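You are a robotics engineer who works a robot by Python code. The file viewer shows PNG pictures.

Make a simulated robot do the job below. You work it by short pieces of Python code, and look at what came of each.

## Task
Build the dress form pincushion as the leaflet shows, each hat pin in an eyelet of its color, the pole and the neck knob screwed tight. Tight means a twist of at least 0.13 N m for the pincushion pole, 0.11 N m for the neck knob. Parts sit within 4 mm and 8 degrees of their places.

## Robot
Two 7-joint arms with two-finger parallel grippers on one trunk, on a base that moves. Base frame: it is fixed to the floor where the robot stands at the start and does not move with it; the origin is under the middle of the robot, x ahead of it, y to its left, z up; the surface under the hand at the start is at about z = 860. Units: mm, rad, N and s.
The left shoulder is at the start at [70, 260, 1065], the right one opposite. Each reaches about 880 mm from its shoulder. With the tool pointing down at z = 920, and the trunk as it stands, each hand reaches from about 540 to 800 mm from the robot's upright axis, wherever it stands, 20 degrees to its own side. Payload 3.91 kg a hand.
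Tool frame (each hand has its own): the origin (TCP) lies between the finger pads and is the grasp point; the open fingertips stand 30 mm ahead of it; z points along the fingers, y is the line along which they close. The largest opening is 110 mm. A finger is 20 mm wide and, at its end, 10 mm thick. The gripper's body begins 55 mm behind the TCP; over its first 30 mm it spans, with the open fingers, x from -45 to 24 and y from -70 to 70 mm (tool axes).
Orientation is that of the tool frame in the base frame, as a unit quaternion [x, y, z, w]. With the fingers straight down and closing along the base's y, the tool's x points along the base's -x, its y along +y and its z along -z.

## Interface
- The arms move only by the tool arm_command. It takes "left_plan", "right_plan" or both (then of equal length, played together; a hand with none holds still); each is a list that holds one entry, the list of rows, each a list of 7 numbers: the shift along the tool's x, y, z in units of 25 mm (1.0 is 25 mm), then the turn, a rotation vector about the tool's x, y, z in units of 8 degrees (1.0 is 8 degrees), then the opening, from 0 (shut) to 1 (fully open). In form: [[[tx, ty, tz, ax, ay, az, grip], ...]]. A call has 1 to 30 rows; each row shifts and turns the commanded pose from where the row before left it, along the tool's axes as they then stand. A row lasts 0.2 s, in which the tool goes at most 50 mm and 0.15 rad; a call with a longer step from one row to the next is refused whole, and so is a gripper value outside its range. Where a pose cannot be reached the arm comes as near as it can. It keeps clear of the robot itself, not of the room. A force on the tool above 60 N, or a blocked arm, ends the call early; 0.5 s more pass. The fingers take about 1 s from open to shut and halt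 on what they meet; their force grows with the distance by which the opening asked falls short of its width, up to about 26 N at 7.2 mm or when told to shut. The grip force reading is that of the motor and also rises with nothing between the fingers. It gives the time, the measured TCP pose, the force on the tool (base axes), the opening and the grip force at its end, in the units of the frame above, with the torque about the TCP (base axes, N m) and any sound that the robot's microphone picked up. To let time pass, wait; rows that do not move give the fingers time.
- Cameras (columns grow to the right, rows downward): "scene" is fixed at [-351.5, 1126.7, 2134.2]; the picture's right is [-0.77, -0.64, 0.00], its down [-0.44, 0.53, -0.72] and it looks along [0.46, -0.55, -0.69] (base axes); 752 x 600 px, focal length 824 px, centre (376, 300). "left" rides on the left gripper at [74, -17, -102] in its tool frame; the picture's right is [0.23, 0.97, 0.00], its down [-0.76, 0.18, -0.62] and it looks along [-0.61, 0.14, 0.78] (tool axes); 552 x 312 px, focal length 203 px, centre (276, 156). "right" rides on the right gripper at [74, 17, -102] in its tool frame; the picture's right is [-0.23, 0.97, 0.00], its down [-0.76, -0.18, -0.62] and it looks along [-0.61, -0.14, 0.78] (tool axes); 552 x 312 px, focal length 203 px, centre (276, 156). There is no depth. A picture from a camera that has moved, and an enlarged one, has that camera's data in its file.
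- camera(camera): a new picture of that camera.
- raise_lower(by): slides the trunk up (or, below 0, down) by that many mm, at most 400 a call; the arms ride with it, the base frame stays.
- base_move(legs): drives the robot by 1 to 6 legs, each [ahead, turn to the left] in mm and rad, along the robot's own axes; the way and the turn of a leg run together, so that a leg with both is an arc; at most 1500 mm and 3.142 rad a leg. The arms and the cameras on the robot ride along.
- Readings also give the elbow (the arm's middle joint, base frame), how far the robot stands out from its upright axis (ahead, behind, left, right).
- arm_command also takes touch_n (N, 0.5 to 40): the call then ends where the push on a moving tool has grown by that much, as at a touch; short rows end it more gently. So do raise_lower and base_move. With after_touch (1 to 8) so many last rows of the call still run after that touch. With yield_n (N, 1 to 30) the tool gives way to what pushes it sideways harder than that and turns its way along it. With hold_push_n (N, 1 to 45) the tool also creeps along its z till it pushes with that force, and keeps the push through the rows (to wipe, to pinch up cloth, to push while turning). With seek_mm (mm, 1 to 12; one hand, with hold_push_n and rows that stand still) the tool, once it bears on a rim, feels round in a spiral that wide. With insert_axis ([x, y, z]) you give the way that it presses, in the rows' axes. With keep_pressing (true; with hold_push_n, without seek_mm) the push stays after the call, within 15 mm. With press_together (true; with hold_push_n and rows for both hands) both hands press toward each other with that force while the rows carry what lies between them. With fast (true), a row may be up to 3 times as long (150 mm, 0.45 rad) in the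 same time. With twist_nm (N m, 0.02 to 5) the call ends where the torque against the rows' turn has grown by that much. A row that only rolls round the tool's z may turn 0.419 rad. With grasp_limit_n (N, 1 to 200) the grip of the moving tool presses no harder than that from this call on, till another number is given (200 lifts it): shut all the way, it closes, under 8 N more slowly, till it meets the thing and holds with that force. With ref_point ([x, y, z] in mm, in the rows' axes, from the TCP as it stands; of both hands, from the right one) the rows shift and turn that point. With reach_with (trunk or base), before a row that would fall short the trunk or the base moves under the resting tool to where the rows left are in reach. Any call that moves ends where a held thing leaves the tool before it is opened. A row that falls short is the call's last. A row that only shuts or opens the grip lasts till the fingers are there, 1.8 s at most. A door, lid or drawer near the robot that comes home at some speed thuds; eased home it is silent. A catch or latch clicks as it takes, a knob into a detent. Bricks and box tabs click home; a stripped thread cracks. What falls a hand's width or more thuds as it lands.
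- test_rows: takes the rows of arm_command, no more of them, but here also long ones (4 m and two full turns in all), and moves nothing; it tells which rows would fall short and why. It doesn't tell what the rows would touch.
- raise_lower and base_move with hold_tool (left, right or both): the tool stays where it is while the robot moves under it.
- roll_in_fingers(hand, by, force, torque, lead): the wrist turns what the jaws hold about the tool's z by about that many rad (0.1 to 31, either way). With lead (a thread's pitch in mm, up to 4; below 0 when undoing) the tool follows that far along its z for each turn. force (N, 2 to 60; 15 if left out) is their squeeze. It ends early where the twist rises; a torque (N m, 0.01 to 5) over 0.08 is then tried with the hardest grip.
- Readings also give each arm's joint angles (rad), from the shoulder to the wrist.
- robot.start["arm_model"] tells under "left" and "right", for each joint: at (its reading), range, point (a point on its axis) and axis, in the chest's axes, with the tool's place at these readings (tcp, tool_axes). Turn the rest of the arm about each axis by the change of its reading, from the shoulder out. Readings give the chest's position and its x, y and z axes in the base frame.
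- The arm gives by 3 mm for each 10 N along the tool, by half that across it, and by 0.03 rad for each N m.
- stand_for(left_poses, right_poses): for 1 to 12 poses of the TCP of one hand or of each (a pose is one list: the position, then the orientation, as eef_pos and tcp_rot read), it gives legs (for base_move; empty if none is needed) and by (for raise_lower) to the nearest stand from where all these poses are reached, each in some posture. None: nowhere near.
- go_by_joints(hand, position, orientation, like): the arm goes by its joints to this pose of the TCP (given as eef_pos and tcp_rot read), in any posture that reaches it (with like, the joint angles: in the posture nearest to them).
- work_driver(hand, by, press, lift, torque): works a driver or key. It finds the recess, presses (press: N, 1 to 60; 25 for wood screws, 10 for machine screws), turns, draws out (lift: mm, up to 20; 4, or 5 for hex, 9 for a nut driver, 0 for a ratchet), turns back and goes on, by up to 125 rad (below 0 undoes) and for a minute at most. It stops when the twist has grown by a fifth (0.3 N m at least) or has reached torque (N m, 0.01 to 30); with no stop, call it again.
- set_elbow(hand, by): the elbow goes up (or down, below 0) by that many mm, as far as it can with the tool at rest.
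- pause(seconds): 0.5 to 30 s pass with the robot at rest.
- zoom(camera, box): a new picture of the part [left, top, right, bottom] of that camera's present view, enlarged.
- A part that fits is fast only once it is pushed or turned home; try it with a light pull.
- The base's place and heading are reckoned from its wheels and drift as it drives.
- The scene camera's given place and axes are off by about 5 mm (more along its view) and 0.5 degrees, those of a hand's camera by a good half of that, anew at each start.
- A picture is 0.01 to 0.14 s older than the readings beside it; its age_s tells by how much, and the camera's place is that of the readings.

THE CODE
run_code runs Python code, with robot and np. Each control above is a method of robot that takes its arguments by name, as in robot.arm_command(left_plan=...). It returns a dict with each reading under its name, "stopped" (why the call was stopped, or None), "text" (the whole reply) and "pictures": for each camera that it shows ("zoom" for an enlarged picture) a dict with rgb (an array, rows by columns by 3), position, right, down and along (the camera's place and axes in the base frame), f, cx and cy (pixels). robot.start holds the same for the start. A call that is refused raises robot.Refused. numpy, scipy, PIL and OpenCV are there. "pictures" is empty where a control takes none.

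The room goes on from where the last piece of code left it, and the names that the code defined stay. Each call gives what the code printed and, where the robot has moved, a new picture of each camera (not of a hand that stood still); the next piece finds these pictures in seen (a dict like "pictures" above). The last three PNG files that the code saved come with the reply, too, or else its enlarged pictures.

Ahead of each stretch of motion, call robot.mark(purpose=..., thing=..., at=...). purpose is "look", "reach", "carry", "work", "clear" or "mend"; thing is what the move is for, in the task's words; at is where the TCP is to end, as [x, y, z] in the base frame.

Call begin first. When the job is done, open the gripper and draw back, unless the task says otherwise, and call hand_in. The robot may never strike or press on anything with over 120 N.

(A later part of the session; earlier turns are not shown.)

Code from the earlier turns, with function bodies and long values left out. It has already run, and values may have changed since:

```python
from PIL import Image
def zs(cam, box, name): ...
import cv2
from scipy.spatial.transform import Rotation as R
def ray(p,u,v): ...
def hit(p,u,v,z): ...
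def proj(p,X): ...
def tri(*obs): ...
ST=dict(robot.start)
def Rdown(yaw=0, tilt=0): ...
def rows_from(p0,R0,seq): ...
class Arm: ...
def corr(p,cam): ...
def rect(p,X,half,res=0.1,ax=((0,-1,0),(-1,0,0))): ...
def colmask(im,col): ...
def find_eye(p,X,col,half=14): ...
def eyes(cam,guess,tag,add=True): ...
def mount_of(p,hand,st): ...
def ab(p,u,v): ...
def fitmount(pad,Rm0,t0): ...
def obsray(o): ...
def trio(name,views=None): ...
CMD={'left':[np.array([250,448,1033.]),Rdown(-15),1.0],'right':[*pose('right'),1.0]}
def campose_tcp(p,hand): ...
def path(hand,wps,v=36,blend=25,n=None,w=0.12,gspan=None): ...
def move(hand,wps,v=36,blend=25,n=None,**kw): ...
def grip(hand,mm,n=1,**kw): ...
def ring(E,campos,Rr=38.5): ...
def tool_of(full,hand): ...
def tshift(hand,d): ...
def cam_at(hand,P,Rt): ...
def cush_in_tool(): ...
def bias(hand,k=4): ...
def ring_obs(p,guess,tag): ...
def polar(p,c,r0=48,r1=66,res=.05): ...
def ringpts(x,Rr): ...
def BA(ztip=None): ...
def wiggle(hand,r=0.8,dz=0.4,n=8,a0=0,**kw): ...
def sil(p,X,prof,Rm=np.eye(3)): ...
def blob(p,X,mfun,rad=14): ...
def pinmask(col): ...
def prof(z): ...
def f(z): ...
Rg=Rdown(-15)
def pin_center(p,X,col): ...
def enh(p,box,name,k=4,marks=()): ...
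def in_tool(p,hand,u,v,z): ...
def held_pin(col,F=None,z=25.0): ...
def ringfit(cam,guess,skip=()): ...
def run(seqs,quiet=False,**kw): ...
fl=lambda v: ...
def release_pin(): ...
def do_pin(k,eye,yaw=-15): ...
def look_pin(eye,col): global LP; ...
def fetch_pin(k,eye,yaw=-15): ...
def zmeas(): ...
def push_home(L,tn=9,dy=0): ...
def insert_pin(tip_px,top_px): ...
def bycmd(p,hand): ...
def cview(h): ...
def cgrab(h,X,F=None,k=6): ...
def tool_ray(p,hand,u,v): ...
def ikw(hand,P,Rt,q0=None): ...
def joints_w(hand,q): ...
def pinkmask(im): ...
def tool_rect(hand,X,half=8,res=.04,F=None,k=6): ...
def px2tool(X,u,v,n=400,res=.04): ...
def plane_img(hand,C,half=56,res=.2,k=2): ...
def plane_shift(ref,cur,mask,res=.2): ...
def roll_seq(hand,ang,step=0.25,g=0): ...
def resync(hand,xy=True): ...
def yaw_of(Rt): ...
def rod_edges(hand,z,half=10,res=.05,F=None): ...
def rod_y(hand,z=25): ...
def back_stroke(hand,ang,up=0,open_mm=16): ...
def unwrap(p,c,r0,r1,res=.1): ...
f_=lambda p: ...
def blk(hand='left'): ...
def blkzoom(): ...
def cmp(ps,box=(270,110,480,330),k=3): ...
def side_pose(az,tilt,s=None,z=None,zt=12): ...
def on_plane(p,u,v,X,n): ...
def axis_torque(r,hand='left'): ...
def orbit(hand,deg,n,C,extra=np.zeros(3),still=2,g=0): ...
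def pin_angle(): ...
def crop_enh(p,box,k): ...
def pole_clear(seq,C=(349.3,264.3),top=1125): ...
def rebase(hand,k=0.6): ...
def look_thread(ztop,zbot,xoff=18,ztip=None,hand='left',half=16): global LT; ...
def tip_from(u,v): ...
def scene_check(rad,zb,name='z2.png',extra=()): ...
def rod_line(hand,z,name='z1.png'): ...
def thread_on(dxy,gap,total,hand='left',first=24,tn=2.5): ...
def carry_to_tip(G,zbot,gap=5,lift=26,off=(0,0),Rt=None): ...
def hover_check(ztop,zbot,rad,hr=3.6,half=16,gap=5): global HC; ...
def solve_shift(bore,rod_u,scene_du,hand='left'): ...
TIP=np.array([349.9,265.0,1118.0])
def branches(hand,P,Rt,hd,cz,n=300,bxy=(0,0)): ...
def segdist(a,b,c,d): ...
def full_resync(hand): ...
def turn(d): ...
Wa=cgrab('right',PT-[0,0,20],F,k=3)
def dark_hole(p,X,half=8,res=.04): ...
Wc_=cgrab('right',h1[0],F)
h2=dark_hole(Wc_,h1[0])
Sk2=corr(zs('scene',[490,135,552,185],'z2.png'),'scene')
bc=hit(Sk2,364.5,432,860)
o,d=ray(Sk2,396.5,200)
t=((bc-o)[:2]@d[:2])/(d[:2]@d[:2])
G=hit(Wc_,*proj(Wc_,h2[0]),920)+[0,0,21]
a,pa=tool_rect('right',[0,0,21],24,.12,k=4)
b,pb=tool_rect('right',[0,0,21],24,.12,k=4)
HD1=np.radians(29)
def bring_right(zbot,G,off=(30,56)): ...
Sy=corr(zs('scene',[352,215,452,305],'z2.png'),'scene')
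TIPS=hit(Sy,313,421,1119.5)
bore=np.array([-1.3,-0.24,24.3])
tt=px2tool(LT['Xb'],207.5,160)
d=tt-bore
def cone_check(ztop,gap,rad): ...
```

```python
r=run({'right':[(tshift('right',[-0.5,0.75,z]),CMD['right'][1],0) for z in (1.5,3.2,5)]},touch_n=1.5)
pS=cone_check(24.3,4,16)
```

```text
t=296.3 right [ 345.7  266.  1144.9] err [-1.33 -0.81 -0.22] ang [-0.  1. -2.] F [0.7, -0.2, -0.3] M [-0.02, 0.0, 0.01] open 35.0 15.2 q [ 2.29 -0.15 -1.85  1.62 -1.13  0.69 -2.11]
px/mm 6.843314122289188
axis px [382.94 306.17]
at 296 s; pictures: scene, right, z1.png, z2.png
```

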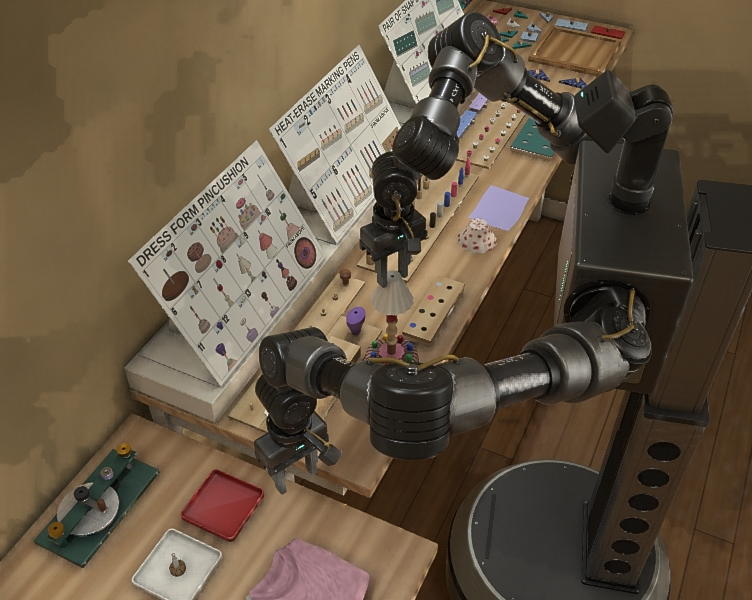

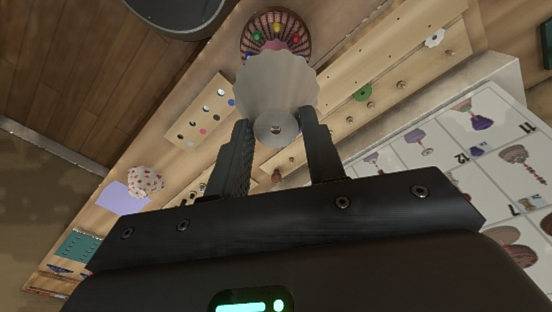

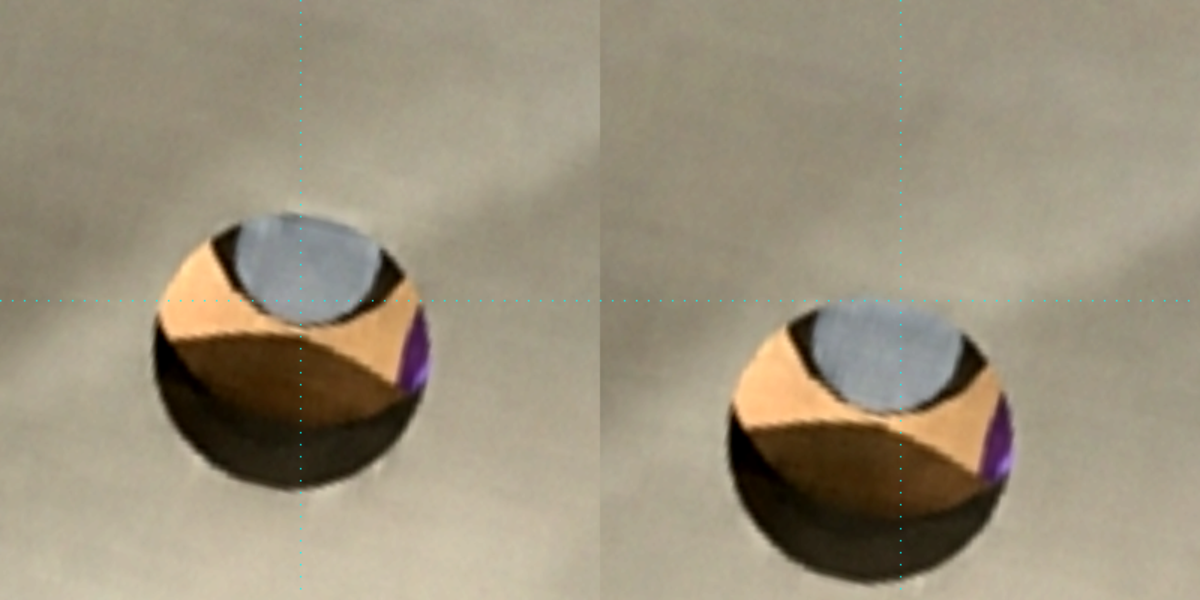

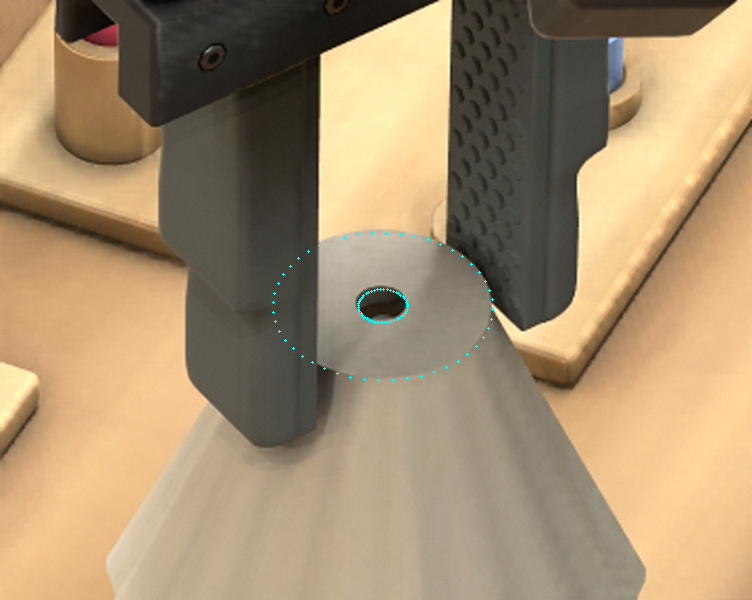

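```python
import inspect
robot.mark(purpose="carry",thing="white petticoat",at=[347.9,266.9,1069])
r=thread_on((0,0),1.5,76,hand='right',tn=2)
print(r['stopped'])
zs('scene',[340,260,440,400],'z1.png')
```

```text
t=298.3 right [ 348.2  266.2 1119.3] err [ 0.49 -0.91 -0.57] ang [-0. -0. -1.] F [-1.3, -0.3, -0.5] M [-0.01, -0.02, -0.01] open 35.0 14.5 q [ 2.24 -0.15 -1.86  1.65 -1.11  0.63 -2.08]
t=299.7 right [ 346.9  266.5 1069.1] err [ 0.3  -0.73  0.74] ang [-1. -1. -1.] F [0.7, -0.2, -1.1] M [0.02, 0.02, -0.03] open 35.0 14.3 q [ 2.15 -0.17 -1.9   1.69 -1.07  0.52 -2.05]
None
at 300 s; pictures: scene, right, z1.png
```

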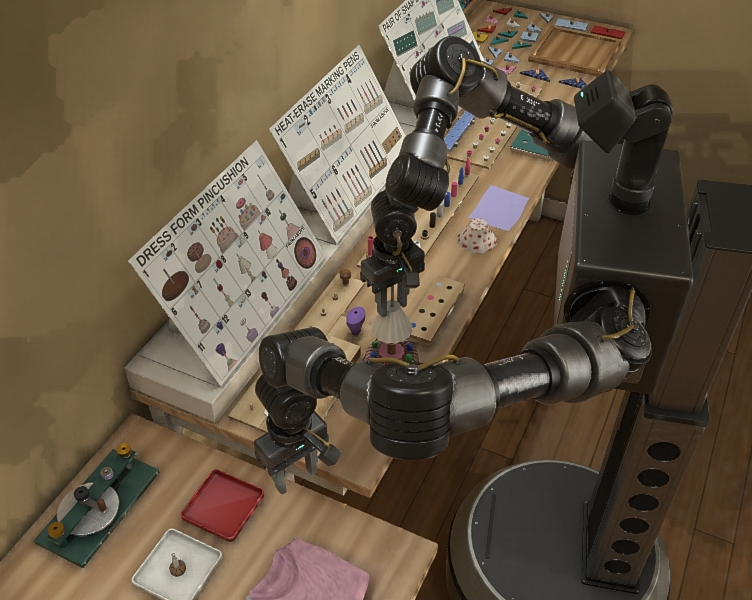

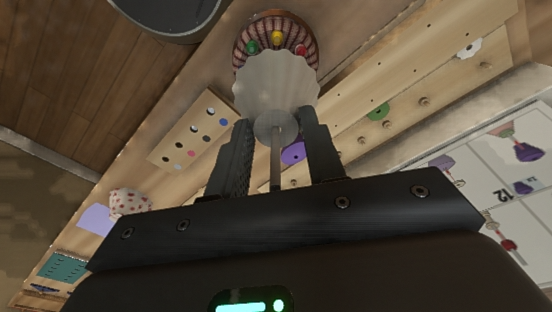

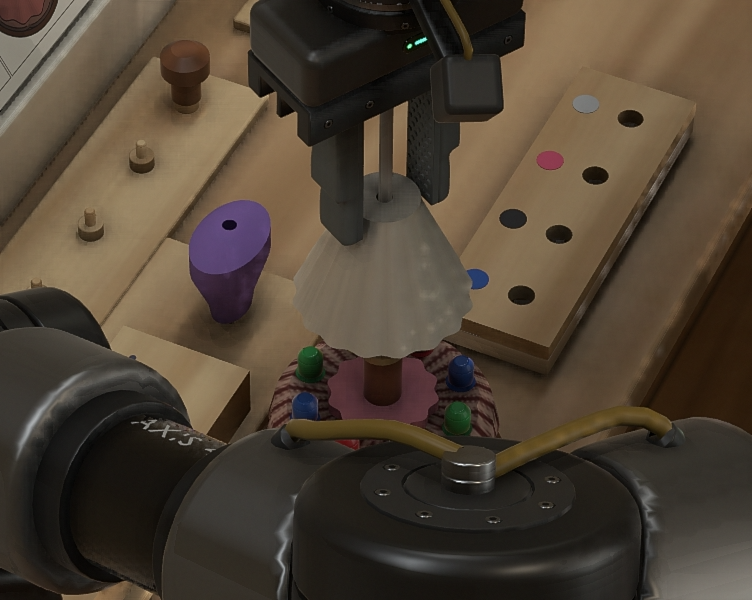

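```python
robot.mark(purpose="clear",thing="white petticoat",at=[347.9,266.9,1069])
r=grip('right',50)
zs('scene',[340,260,440,400],'z1.png')
```

```text
t=300.5 right [ 346.8  266.7 1068.9] err [ 0.2  -0.55  0.5 ] ang [-1. -1. -1.] F [-0.6, -0.2, -0.1] M [0.0, 0.01, 0.02] open 50.1 0.0 q [ 2.15 -0.17 -1.9   1.69 -1.07  0.52 -2.05]
at 301 s; pictures: scene, right, z1.png
```

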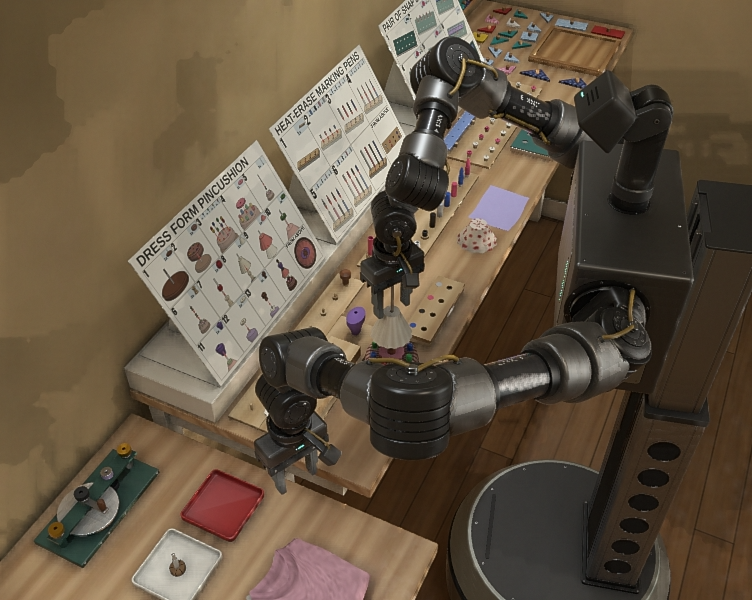

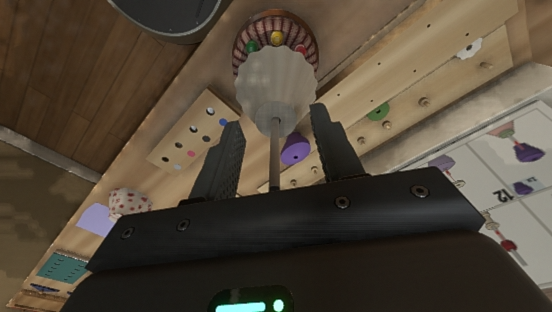

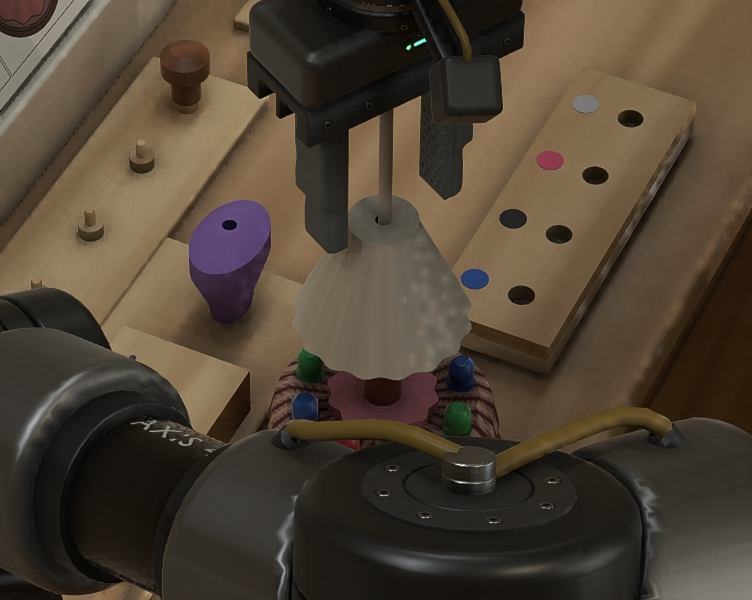

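```python
dturn=np.radians(5)-ST['robot x, y, heading'][2];Rz=R.from_euler('z',-dturn).as_matrix()
SK=np.array([459.5,-188,913.]);Rk=Rdown(-45)
H=SK+[0,0,125];Hr=Rz@H;print(dturn,Hr)
p0=CMD['right'][0]
seq=path('right',[(p0+[0,0,48],None,None),(p0+[0,0,55]+Rg@[-55,0,0],None,None),(Hr,Rz@Rk,62/110)],v=36,blend=24)
print(pole_clear(seq,top=1121),len(seq))
for p,Rm,g in seq: print(np.round(Rm.T@(TIP-p),1))
print(robot.test_rows(right_plan=[rows_from(*CMD['right'][:2],seq)])['text'])
```

```text
-0.4237335374002835 [ 496.16   17.56 1038.  ]
[ 16.  40.  54.  62.  68.  67.  68.  83. 107. 135. 163. 182. 191.] 13
[ -2.5  -1.2 -35.8]
[ -0.2  -1.2 -11.9]
[21.9 -1.3  2.3]
[52.1  4.3  3.2]
[73.7 25.2 -5.5]
[ 93.8  49.2 -16.3]
[114.6  72.7 -27.1]
[136.   95.7 -38. ]
[158.  118.2 -48.8]
[180.5 140.1 -59.6]
[202.2 160.1 -69.8]
[216.9 173.2 -76.6]
[224.4 179.7 -80. ]
every row is in reach
at 301 s; pictures: scene
```

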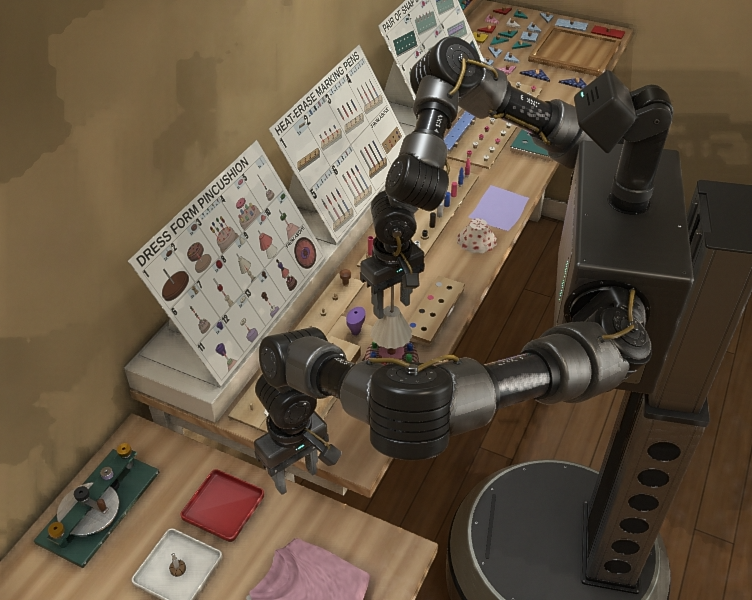

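```python
robot.mark(purpose="reach",thing="skirt",at=[float(x) for x in H])
r=run({'right':seq});assert not r['stopped']
turn(dturn)
F=cview('right')
for z in (913,):
    im,_=rect(F,[SK[0],SK[1],z],55,.14) if True else None
Image.fromarray(np.asarray(im)).save('z1.png')
```

```text
t=303.5 right [ 496.3   15.5 1038.9] err [ 0.27 -2.11  1.42] ang [ 0. -2.  2.] F [0.1, 0.1, -0.1] M [-0.01, -0.02, -0.02] open 61.2 0.1 q [ 2.17  0.55 -2.12  2.19 -1.11  0.29 -2.28]
heading [1.6, 3.3, 0.094] None []
left [488.14 457.74 985.14] -35.2
right [ 460.23 -185.95 1039.49] -44.5
at 306 s; pictures: scene, right, left, z1.png
```

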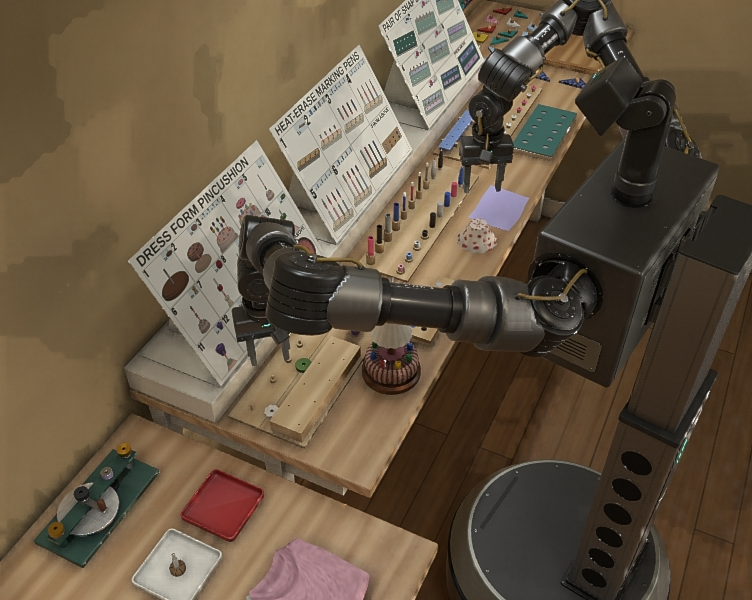

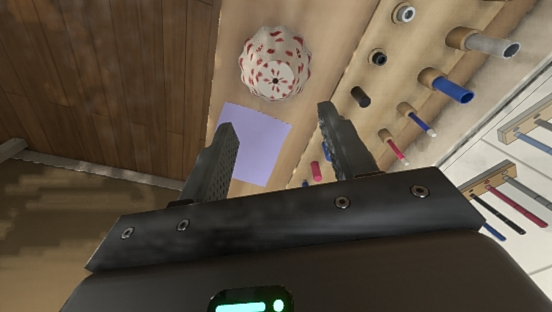

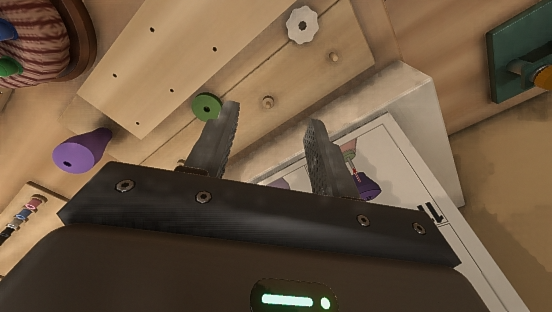

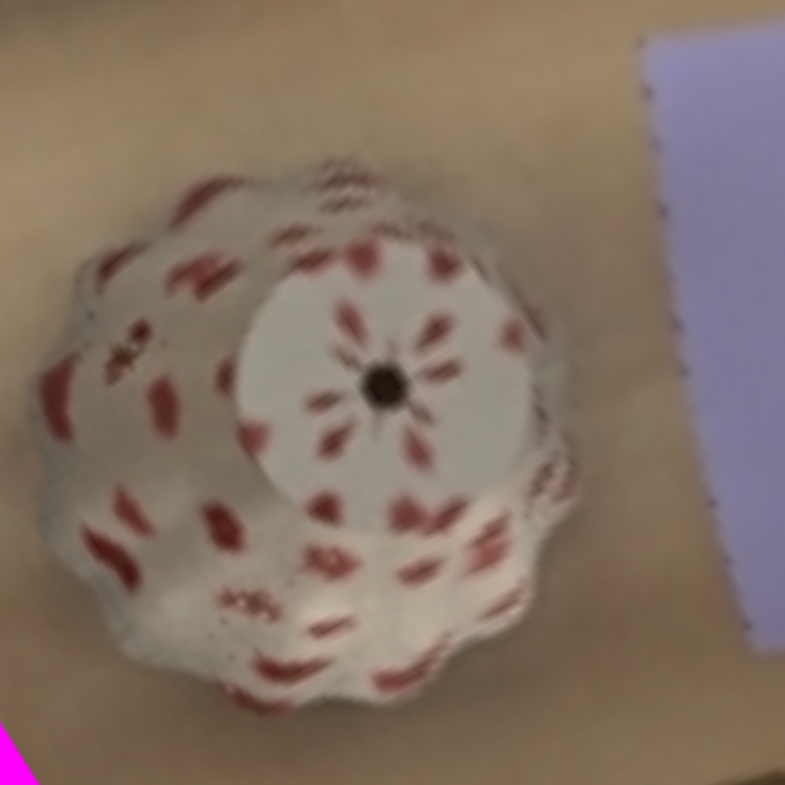

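```python
FL5=cview('left');FR1=F
c,d,e=dark_hole(F,[460.3,-187,913],half=6.5);print(c,d,e)
p=zs('scene',[452,210,502,260],'z1.png')
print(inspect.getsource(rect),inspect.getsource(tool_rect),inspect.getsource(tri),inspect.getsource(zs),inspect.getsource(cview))
```

```text
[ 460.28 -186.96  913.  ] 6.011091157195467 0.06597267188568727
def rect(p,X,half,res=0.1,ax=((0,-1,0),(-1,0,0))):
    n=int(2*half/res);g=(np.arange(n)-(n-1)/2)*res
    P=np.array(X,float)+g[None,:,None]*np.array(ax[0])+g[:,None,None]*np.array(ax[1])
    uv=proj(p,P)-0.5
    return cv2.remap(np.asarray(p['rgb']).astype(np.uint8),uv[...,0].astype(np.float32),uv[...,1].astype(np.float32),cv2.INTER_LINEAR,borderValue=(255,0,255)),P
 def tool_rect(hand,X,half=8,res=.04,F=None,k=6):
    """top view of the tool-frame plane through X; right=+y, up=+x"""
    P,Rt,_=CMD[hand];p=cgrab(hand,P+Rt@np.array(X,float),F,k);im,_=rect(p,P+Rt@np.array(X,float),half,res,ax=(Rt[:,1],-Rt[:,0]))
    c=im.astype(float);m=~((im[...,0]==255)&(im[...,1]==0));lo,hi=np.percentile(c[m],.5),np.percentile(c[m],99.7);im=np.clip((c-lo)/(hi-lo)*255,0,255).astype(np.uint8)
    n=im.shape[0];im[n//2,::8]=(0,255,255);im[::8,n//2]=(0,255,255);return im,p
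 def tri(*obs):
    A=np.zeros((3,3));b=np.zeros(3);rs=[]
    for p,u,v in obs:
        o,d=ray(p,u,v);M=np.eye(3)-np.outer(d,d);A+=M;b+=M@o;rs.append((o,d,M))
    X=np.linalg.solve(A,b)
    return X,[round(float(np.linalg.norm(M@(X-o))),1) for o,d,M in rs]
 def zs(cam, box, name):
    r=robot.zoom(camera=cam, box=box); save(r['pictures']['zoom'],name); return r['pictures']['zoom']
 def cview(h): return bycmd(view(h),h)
at 306 s; pictures: z1.png
```

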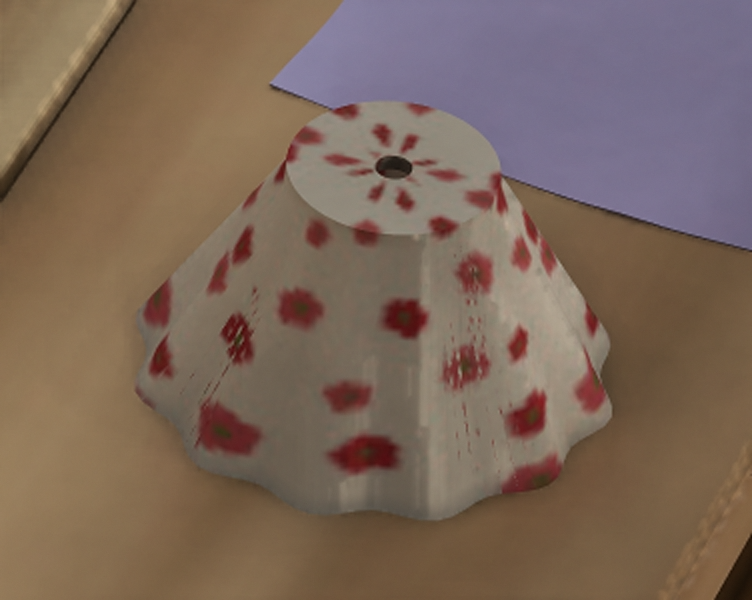

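```python
Rk=CMD['right'][1];Rk=Rdown(yaw_of(Rk))
P1=np.array([460.3,-187,957.])
robot.mark(purpose="reach",thing="skirt",at=[460.3,-187,937])
r=move('right',[(P1,Rk,60/110)],v=30)
F2=cview('right')
res=[]
for z in (908,910,912,913,914,916,918):
    a,_,_=dark_hole(FR1,[460.3,-187,z],half=7);
    X0=hit(F2,*proj(F2,[460.3,-187,913]),z) if False else [460.3,-187,z]
    b,d,e=dark_hole(F2,X0,half=7);print(z,a,b,round(d,2),round(e,2))
a,_=tool_rect('right',[0,0,44],28,.1,F2,3);Image.fromarray(a).save('z1.png')
```

```text
t=307.5 right [ 460.8 -187.1  955.7] err [ 0.14  0.02 -1.  ] ang [ 0.  1. -0.] F [0.2, 0.8, -0.2] M [0.02, -0.02, 0.03] open 60.1 0.1 q [ 1.97  0.54 -2.17  2.16 -1.07  0.09 -2.3 ]
908 [ 461.15 -188.37  908.  ] [ 461.53 -187.89  908.  ] 6.68 0.07
910 [ 460.8  -187.81  910.  ] [ 460.99 -187.03  910.  ] 6.59 0.07
912 [ 460.45 -187.24  912.  ] [ 460.44 -186.17  912.  ] 6.5 0.07
913 [ 460.28 -186.96  913.  ] [ 460.17 -185.74  913.  ] 6.46 0.07
914 [ 460.1  -186.67  914.  ] [ 459.9  -185.31  914.  ] 6.41 0.07
916 [ 459.76 -186.11  916.  ] [ 459.35 -184.46  916.  ] 6.32 0.07
918 [ 459.41 -185.55  918.  ] [ 458.81 -183.6   918.  ] 6.24 0.06
at 308 s; pictures: scene, right, z1.png
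```

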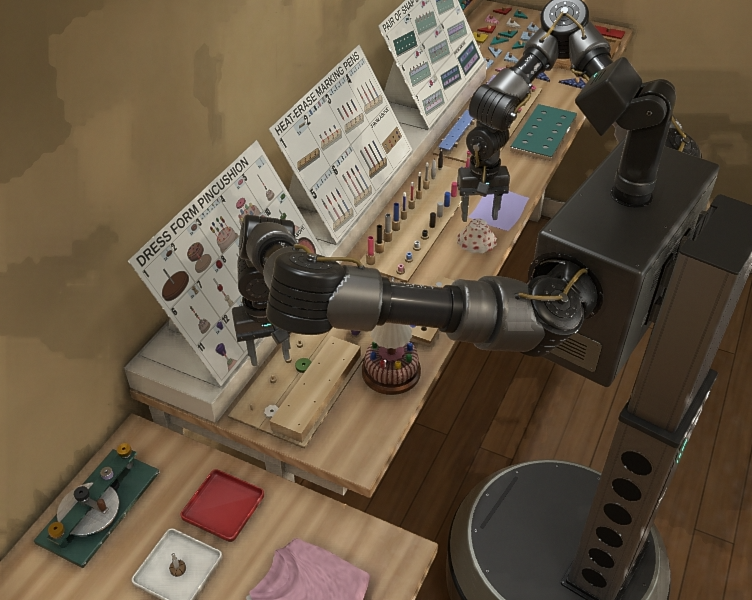

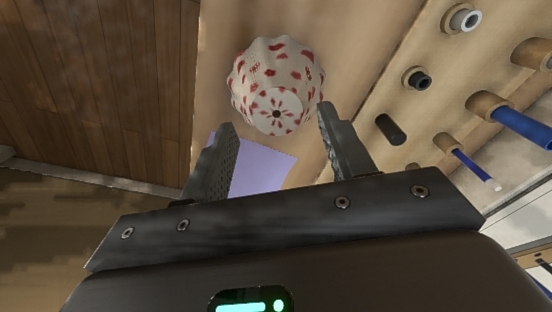

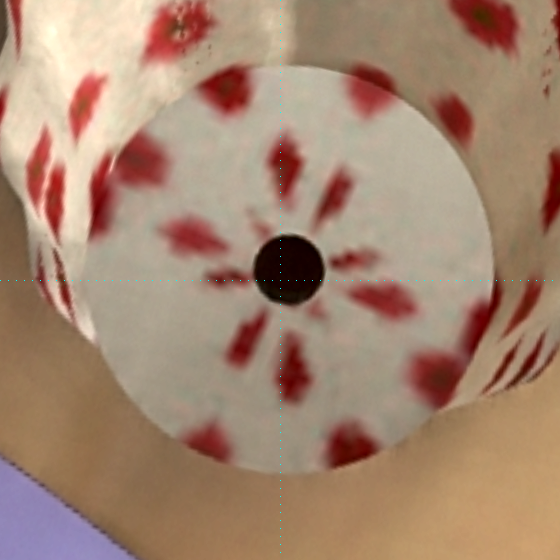

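```python
G=np.array([461.0,-187.1,934.5])
robot.mark(purpose="reach",thing="skirt",at=G.tolist())
r=move('right',[(G,None,56/110)],v=14)
r=grip('right',0,grasp_limit_n=15)
a,_=tool_rect('right',[0,0,24.5],28,.1,cview('right'),3);Image.fromarray(a).save('z1.png')
```

```text
t=308.9 right [ 464.3 -186.5  934.1] err [ 2.95  0.22 -0.69] ang [-2.  3.  1.] F [0.0, 0.0, -0.8] M [0.01, -0.02, -0.01] open 60.1 0.0 q [ 1.93  0.52 -2.2   2.14 -1.04  0.04 -2.31]
t=310.2 right [ 464.2 -186.4  934.2] err [ 2.85  0.32 -0.63] ang [-2.  4.  1.] F [-1.1, -0.3, 1.1] M [0.0, -0.01, 0.0] open 45.0 15.6 q [ 1.93  0.52 -2.2   2.14 -1.04  0.04 -2.31]
at 310 s; pictures: scene, right, z1.png
```

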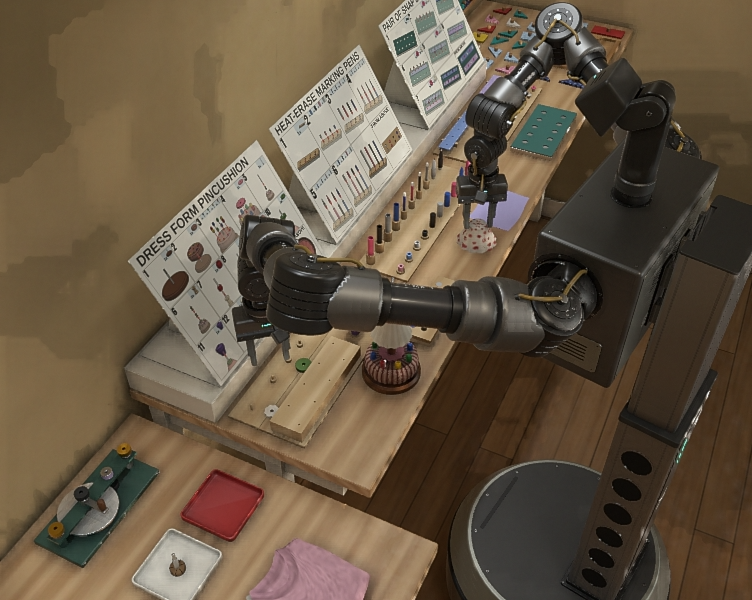

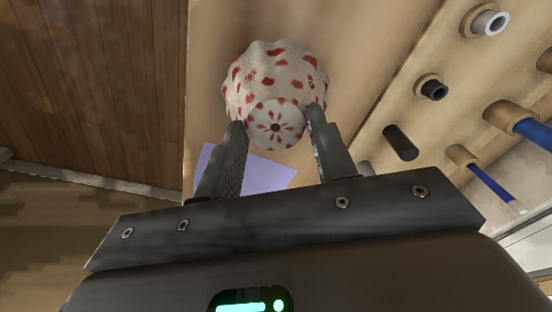

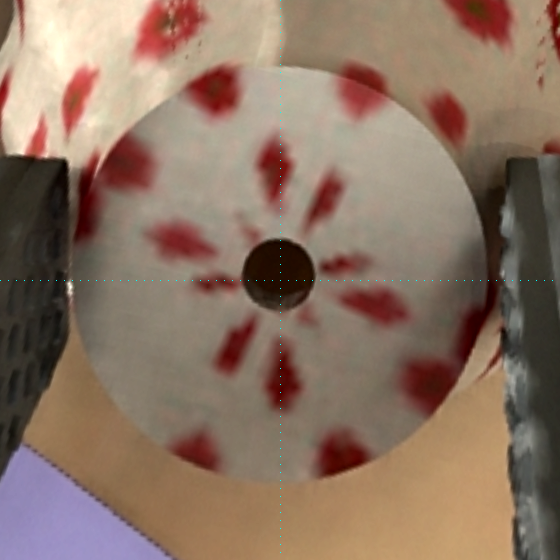

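```python
zbot=75
dturn=HD1-ST['robot x, y, heading'][2];Rz=R.from_euler('z',-dturn).as_matrix()
H=TIP-Rg@[30,56,0]+[0,0,zbot+10];Hr=Rz@H;print(dturn,H,Hr)
p0=CMD['right'][0].copy();R0_=CMD['right'][1];mid=np.r_[(0.8*p0+0.2*Hr)[:2]+[12,0],p0[2]+95]
sv=list(CMD['right']);CMD['right']=[p0+[0,0,7],R0_,0]
seq=[(p0+[0,0,2],R0_,0),(p0+[0,0,7],R0_,0)]+path('right',[(p0+[0,0,30],None,None),(mid,None,None),(Hr,Rz@Rg,None)],v=30,blend=40)
CMD['right']=sv
t=robot.test_rows(right_plan=[rows_from(*CMD['right'][:2],seq)])['text'];print(len(seq),t)
assert 'every row' in t
robot.mark(purpose="carry",thing="skirt",at=H.tolist())
r=run({'right':seq});assert not r['stopped']
assert r['right_opening']>43.5
turn(dturn)
look_thread(24.5,75,hand='right',half=54)
```

```text
0.41214548307835563 [ 364.38  203.14 1203.  ] [ 415.25   40.17 1203.  ]
16 every row is in reach
t=313.9 right [ 414.3   40.8 1202.2] err [-0.3   0.7  -1.15] ang [-5.  1. -4.] F [0.4, 0.3, -0.2] M [0.05, -0.02, 0.02] open 44.9 15.2 q [ 2.41  0.02 -1.81  1.76 -1.16  0.78 -2.14]
heading [-4.0, 0.4, 0.503] None []
left [264.08 615.51 985.79] -11.6
right [ 363.58  204.5  1201.18] -14.7
Xb [28.5 55.5 82.9]
at 316 s; pictures: scene, right, left, z1.png
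```

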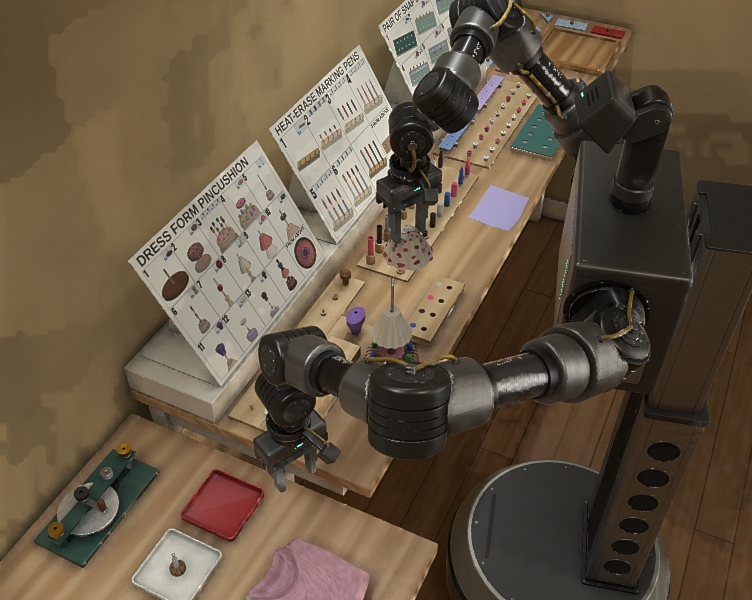

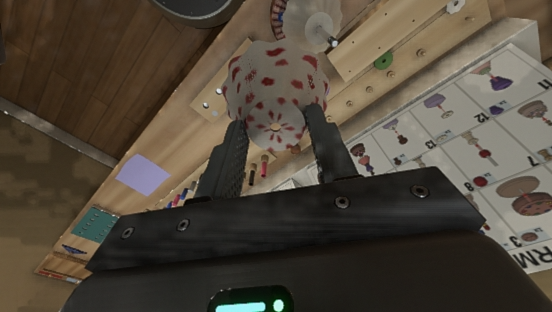

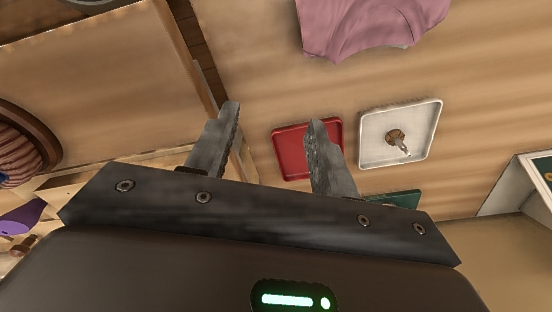

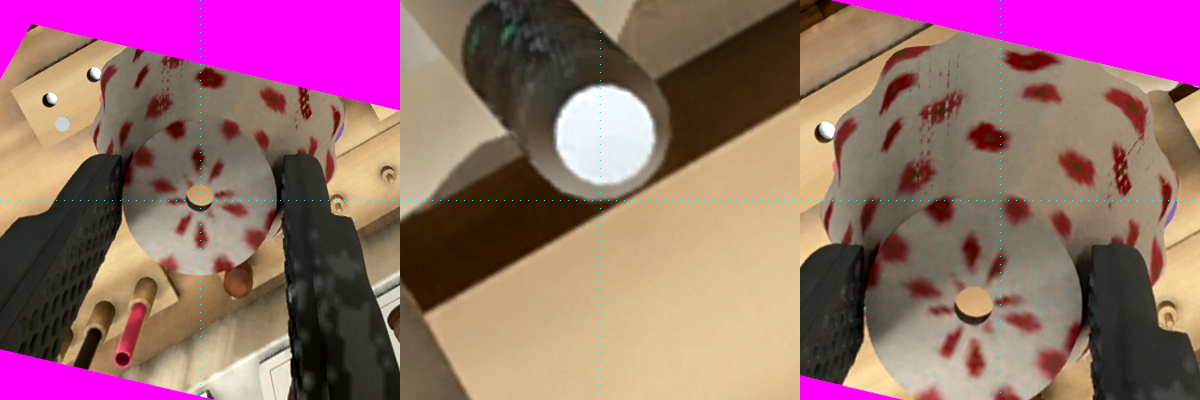

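```python
Fh=cview('right');a,_=tool_rect('right',[0,0,24.5],8,.04,Fh);Image.fromarray(a).save('z0.png')
P,Rt,_=CMD['right'];tipw=P+Rt@[30.9,55.9,83.5];print(tipw)
hole=np.array([0.5,-0.1,24.5])
T=tipw-Rg@(hole+[0,0,5.5]);print(T)
robot.mark(purpose="carry",thing="skirt",at=[float(T[0]),float(T[1]),1069.])
r=move('right',[(np.r_[T[:2],P[2]-2],Rg,None),(T+[0,0,12],Rg,None),(T,None,None)],v=20,blend=22,touch_n=2)
p=cone_check(24.5,5.5,20.7)
```

```text
[ 347.73  266.02 1117.42]
[ 348.24  265.98 1147.42]
t=320.7 right [ 347.4  265.3 1148.4] err [-0.3  -0.71  0.16] ang [-1. -6. -2.] F [0.5, 1.3, -0.1] M [0.0, 0.02, 0.02] open 44.9 14.9 q [ 2.3  -0.15 -1.85  1.62 -1.12  0.7  -2.11]
px/mm 6.843314122289188
axis px [383.05 298.55]
at 321 s; pictures: scene, right, z0.png, z1.png, z2.png
```

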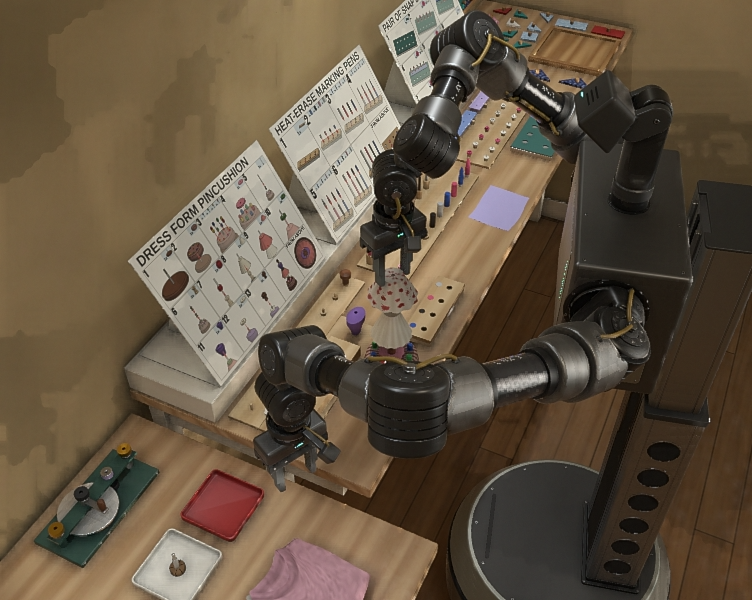

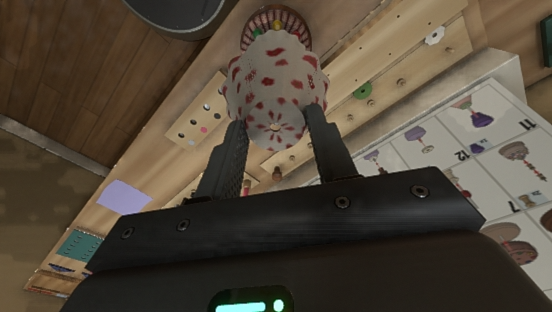

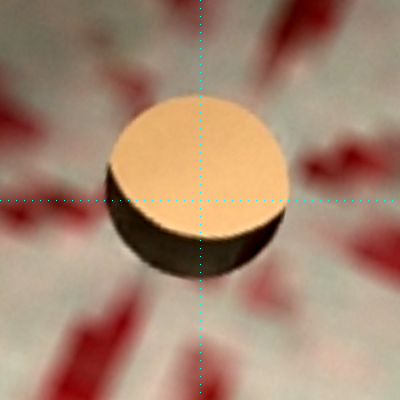

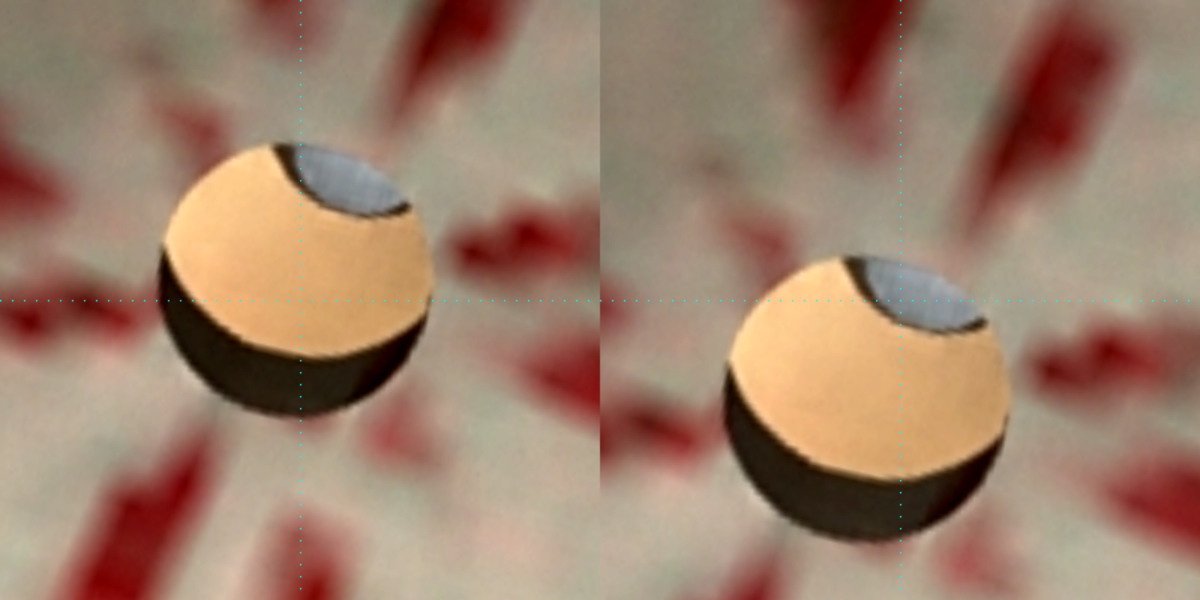

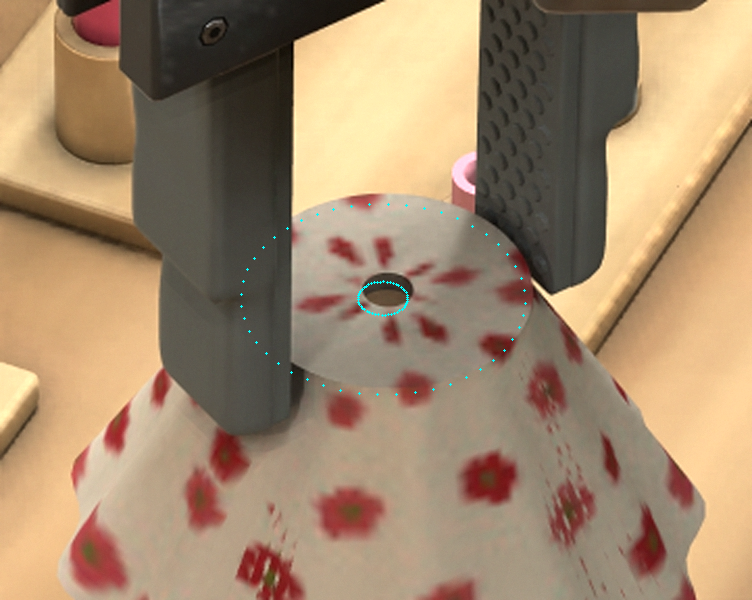

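```python
robot.mark(purpose="carry",thing="skirt",at=[348.2,267.2,1069.])
r=thread_on((0.3,1.15),3,CMD['right'][0][2]-1069,hand='right',tn=2)
print(r['stopped'])
zs('scene',[340,260,440,400],'z1.png')
```

```text
t=322.8 right [ 348.3  266.3 1121.2] err [-0.02 -1.36  0.83] ang [-2. -5. -4.] F [-0.5, -0.3, 0.5] M [0.04, -0.01, 0.0] open 44.9 15.4 q [ 2.25 -0.16 -1.87  1.65 -1.1   0.63 -2.08]
t=324.2 right [ 347.5  266.3 1068.3] err [-0.05 -1.52 -0.14] ang [-2. -6. -3.] F [0.5, 0.4, 0.1] M [-0.03, 0.0, -0.01] open 44.9 15.3 q [ 2.15 -0.17 -1.9   1.69 -1.06  0.52 -2.04]
None
at 324 s; pictures: scene, right, z1.png
```

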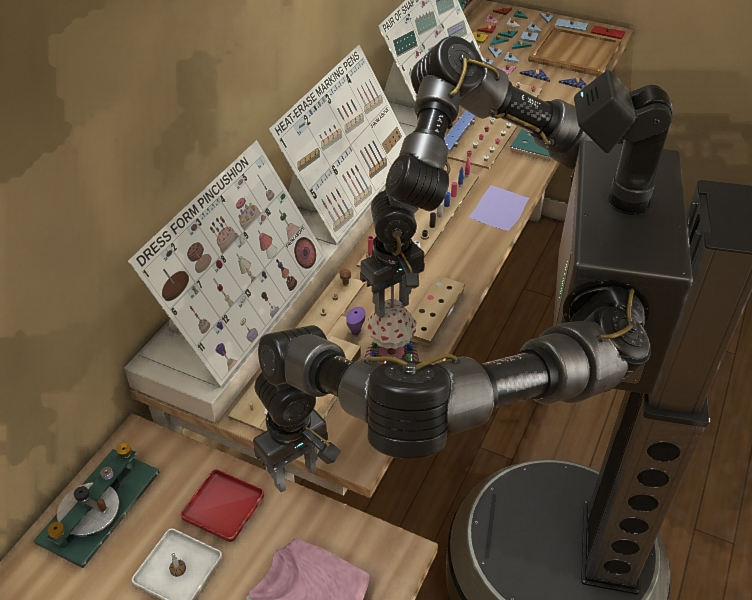

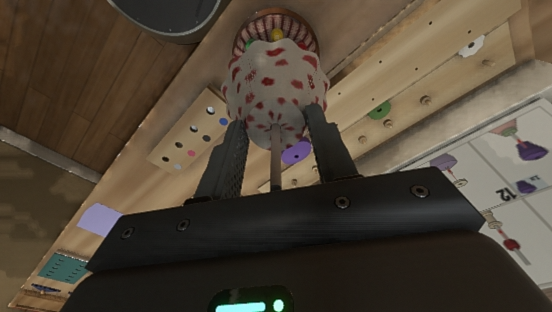

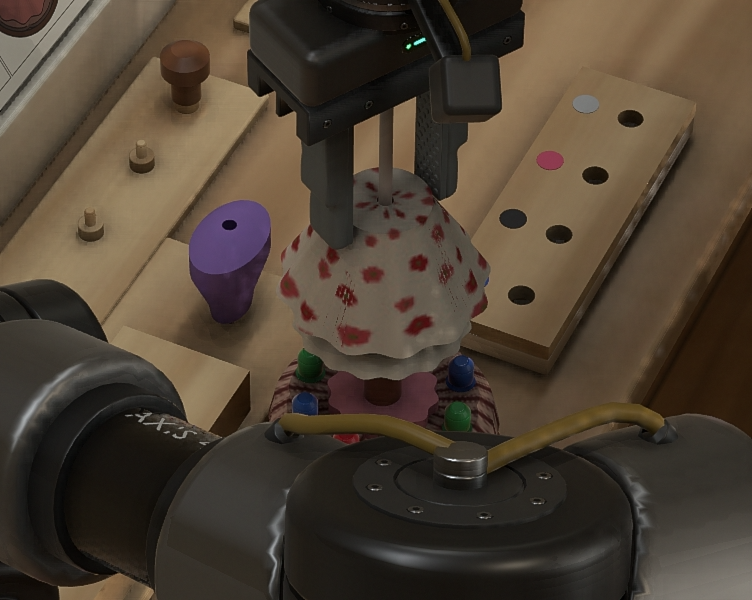

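```python
robot.mark(purpose="clear",thing="skirt",at=[347.5,267.8,1069.])
r=grip('right',58)
zs('scene',[340,260,440,400],'z1.png')
pb=zs('right',[355,88,415,133],'z2.png')
pc=zs('right',[440,25,500,70],'z3.png')
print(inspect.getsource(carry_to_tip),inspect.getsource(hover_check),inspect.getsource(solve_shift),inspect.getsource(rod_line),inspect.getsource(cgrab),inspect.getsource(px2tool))
```

```text
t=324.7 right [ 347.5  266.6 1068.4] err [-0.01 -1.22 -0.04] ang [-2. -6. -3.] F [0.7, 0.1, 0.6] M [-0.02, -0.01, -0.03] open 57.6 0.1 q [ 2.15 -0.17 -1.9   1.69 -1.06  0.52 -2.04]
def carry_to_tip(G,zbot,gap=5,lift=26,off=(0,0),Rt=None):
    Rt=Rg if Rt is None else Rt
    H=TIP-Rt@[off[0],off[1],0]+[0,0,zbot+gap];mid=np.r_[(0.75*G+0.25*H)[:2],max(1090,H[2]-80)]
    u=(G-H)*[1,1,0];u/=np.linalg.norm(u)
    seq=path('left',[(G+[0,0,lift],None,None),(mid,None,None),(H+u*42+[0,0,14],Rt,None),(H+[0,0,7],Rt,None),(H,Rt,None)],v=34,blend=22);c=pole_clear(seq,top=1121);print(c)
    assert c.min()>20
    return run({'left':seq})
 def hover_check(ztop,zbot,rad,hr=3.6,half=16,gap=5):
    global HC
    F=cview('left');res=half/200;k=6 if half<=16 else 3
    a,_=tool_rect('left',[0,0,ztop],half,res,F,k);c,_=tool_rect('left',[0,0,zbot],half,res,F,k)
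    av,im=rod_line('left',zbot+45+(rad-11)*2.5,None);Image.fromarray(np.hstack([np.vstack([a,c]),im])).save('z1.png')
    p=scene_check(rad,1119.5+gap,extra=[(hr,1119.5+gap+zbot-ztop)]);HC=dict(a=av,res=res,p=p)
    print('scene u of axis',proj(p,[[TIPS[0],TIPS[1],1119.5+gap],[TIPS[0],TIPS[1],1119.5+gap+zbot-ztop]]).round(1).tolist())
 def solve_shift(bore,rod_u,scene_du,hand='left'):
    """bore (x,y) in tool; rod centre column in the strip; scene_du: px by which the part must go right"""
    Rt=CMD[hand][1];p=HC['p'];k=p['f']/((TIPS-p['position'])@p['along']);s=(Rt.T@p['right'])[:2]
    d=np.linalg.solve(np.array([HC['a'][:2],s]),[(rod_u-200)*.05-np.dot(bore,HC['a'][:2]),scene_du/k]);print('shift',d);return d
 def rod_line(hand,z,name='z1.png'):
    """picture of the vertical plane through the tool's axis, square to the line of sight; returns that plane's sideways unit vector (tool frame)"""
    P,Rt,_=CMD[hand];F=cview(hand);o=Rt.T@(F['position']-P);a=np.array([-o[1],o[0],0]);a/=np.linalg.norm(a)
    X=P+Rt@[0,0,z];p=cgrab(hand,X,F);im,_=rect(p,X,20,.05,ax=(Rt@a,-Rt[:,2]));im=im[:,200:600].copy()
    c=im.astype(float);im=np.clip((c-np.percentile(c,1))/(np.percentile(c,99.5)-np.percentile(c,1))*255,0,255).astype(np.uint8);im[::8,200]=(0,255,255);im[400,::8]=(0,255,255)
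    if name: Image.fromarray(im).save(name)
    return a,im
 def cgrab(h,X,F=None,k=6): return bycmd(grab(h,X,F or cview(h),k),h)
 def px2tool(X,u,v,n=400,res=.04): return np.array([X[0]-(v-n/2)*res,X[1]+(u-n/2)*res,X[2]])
at 325 s; pictures: scene, right, z1.png, z2.png, z3.png
```

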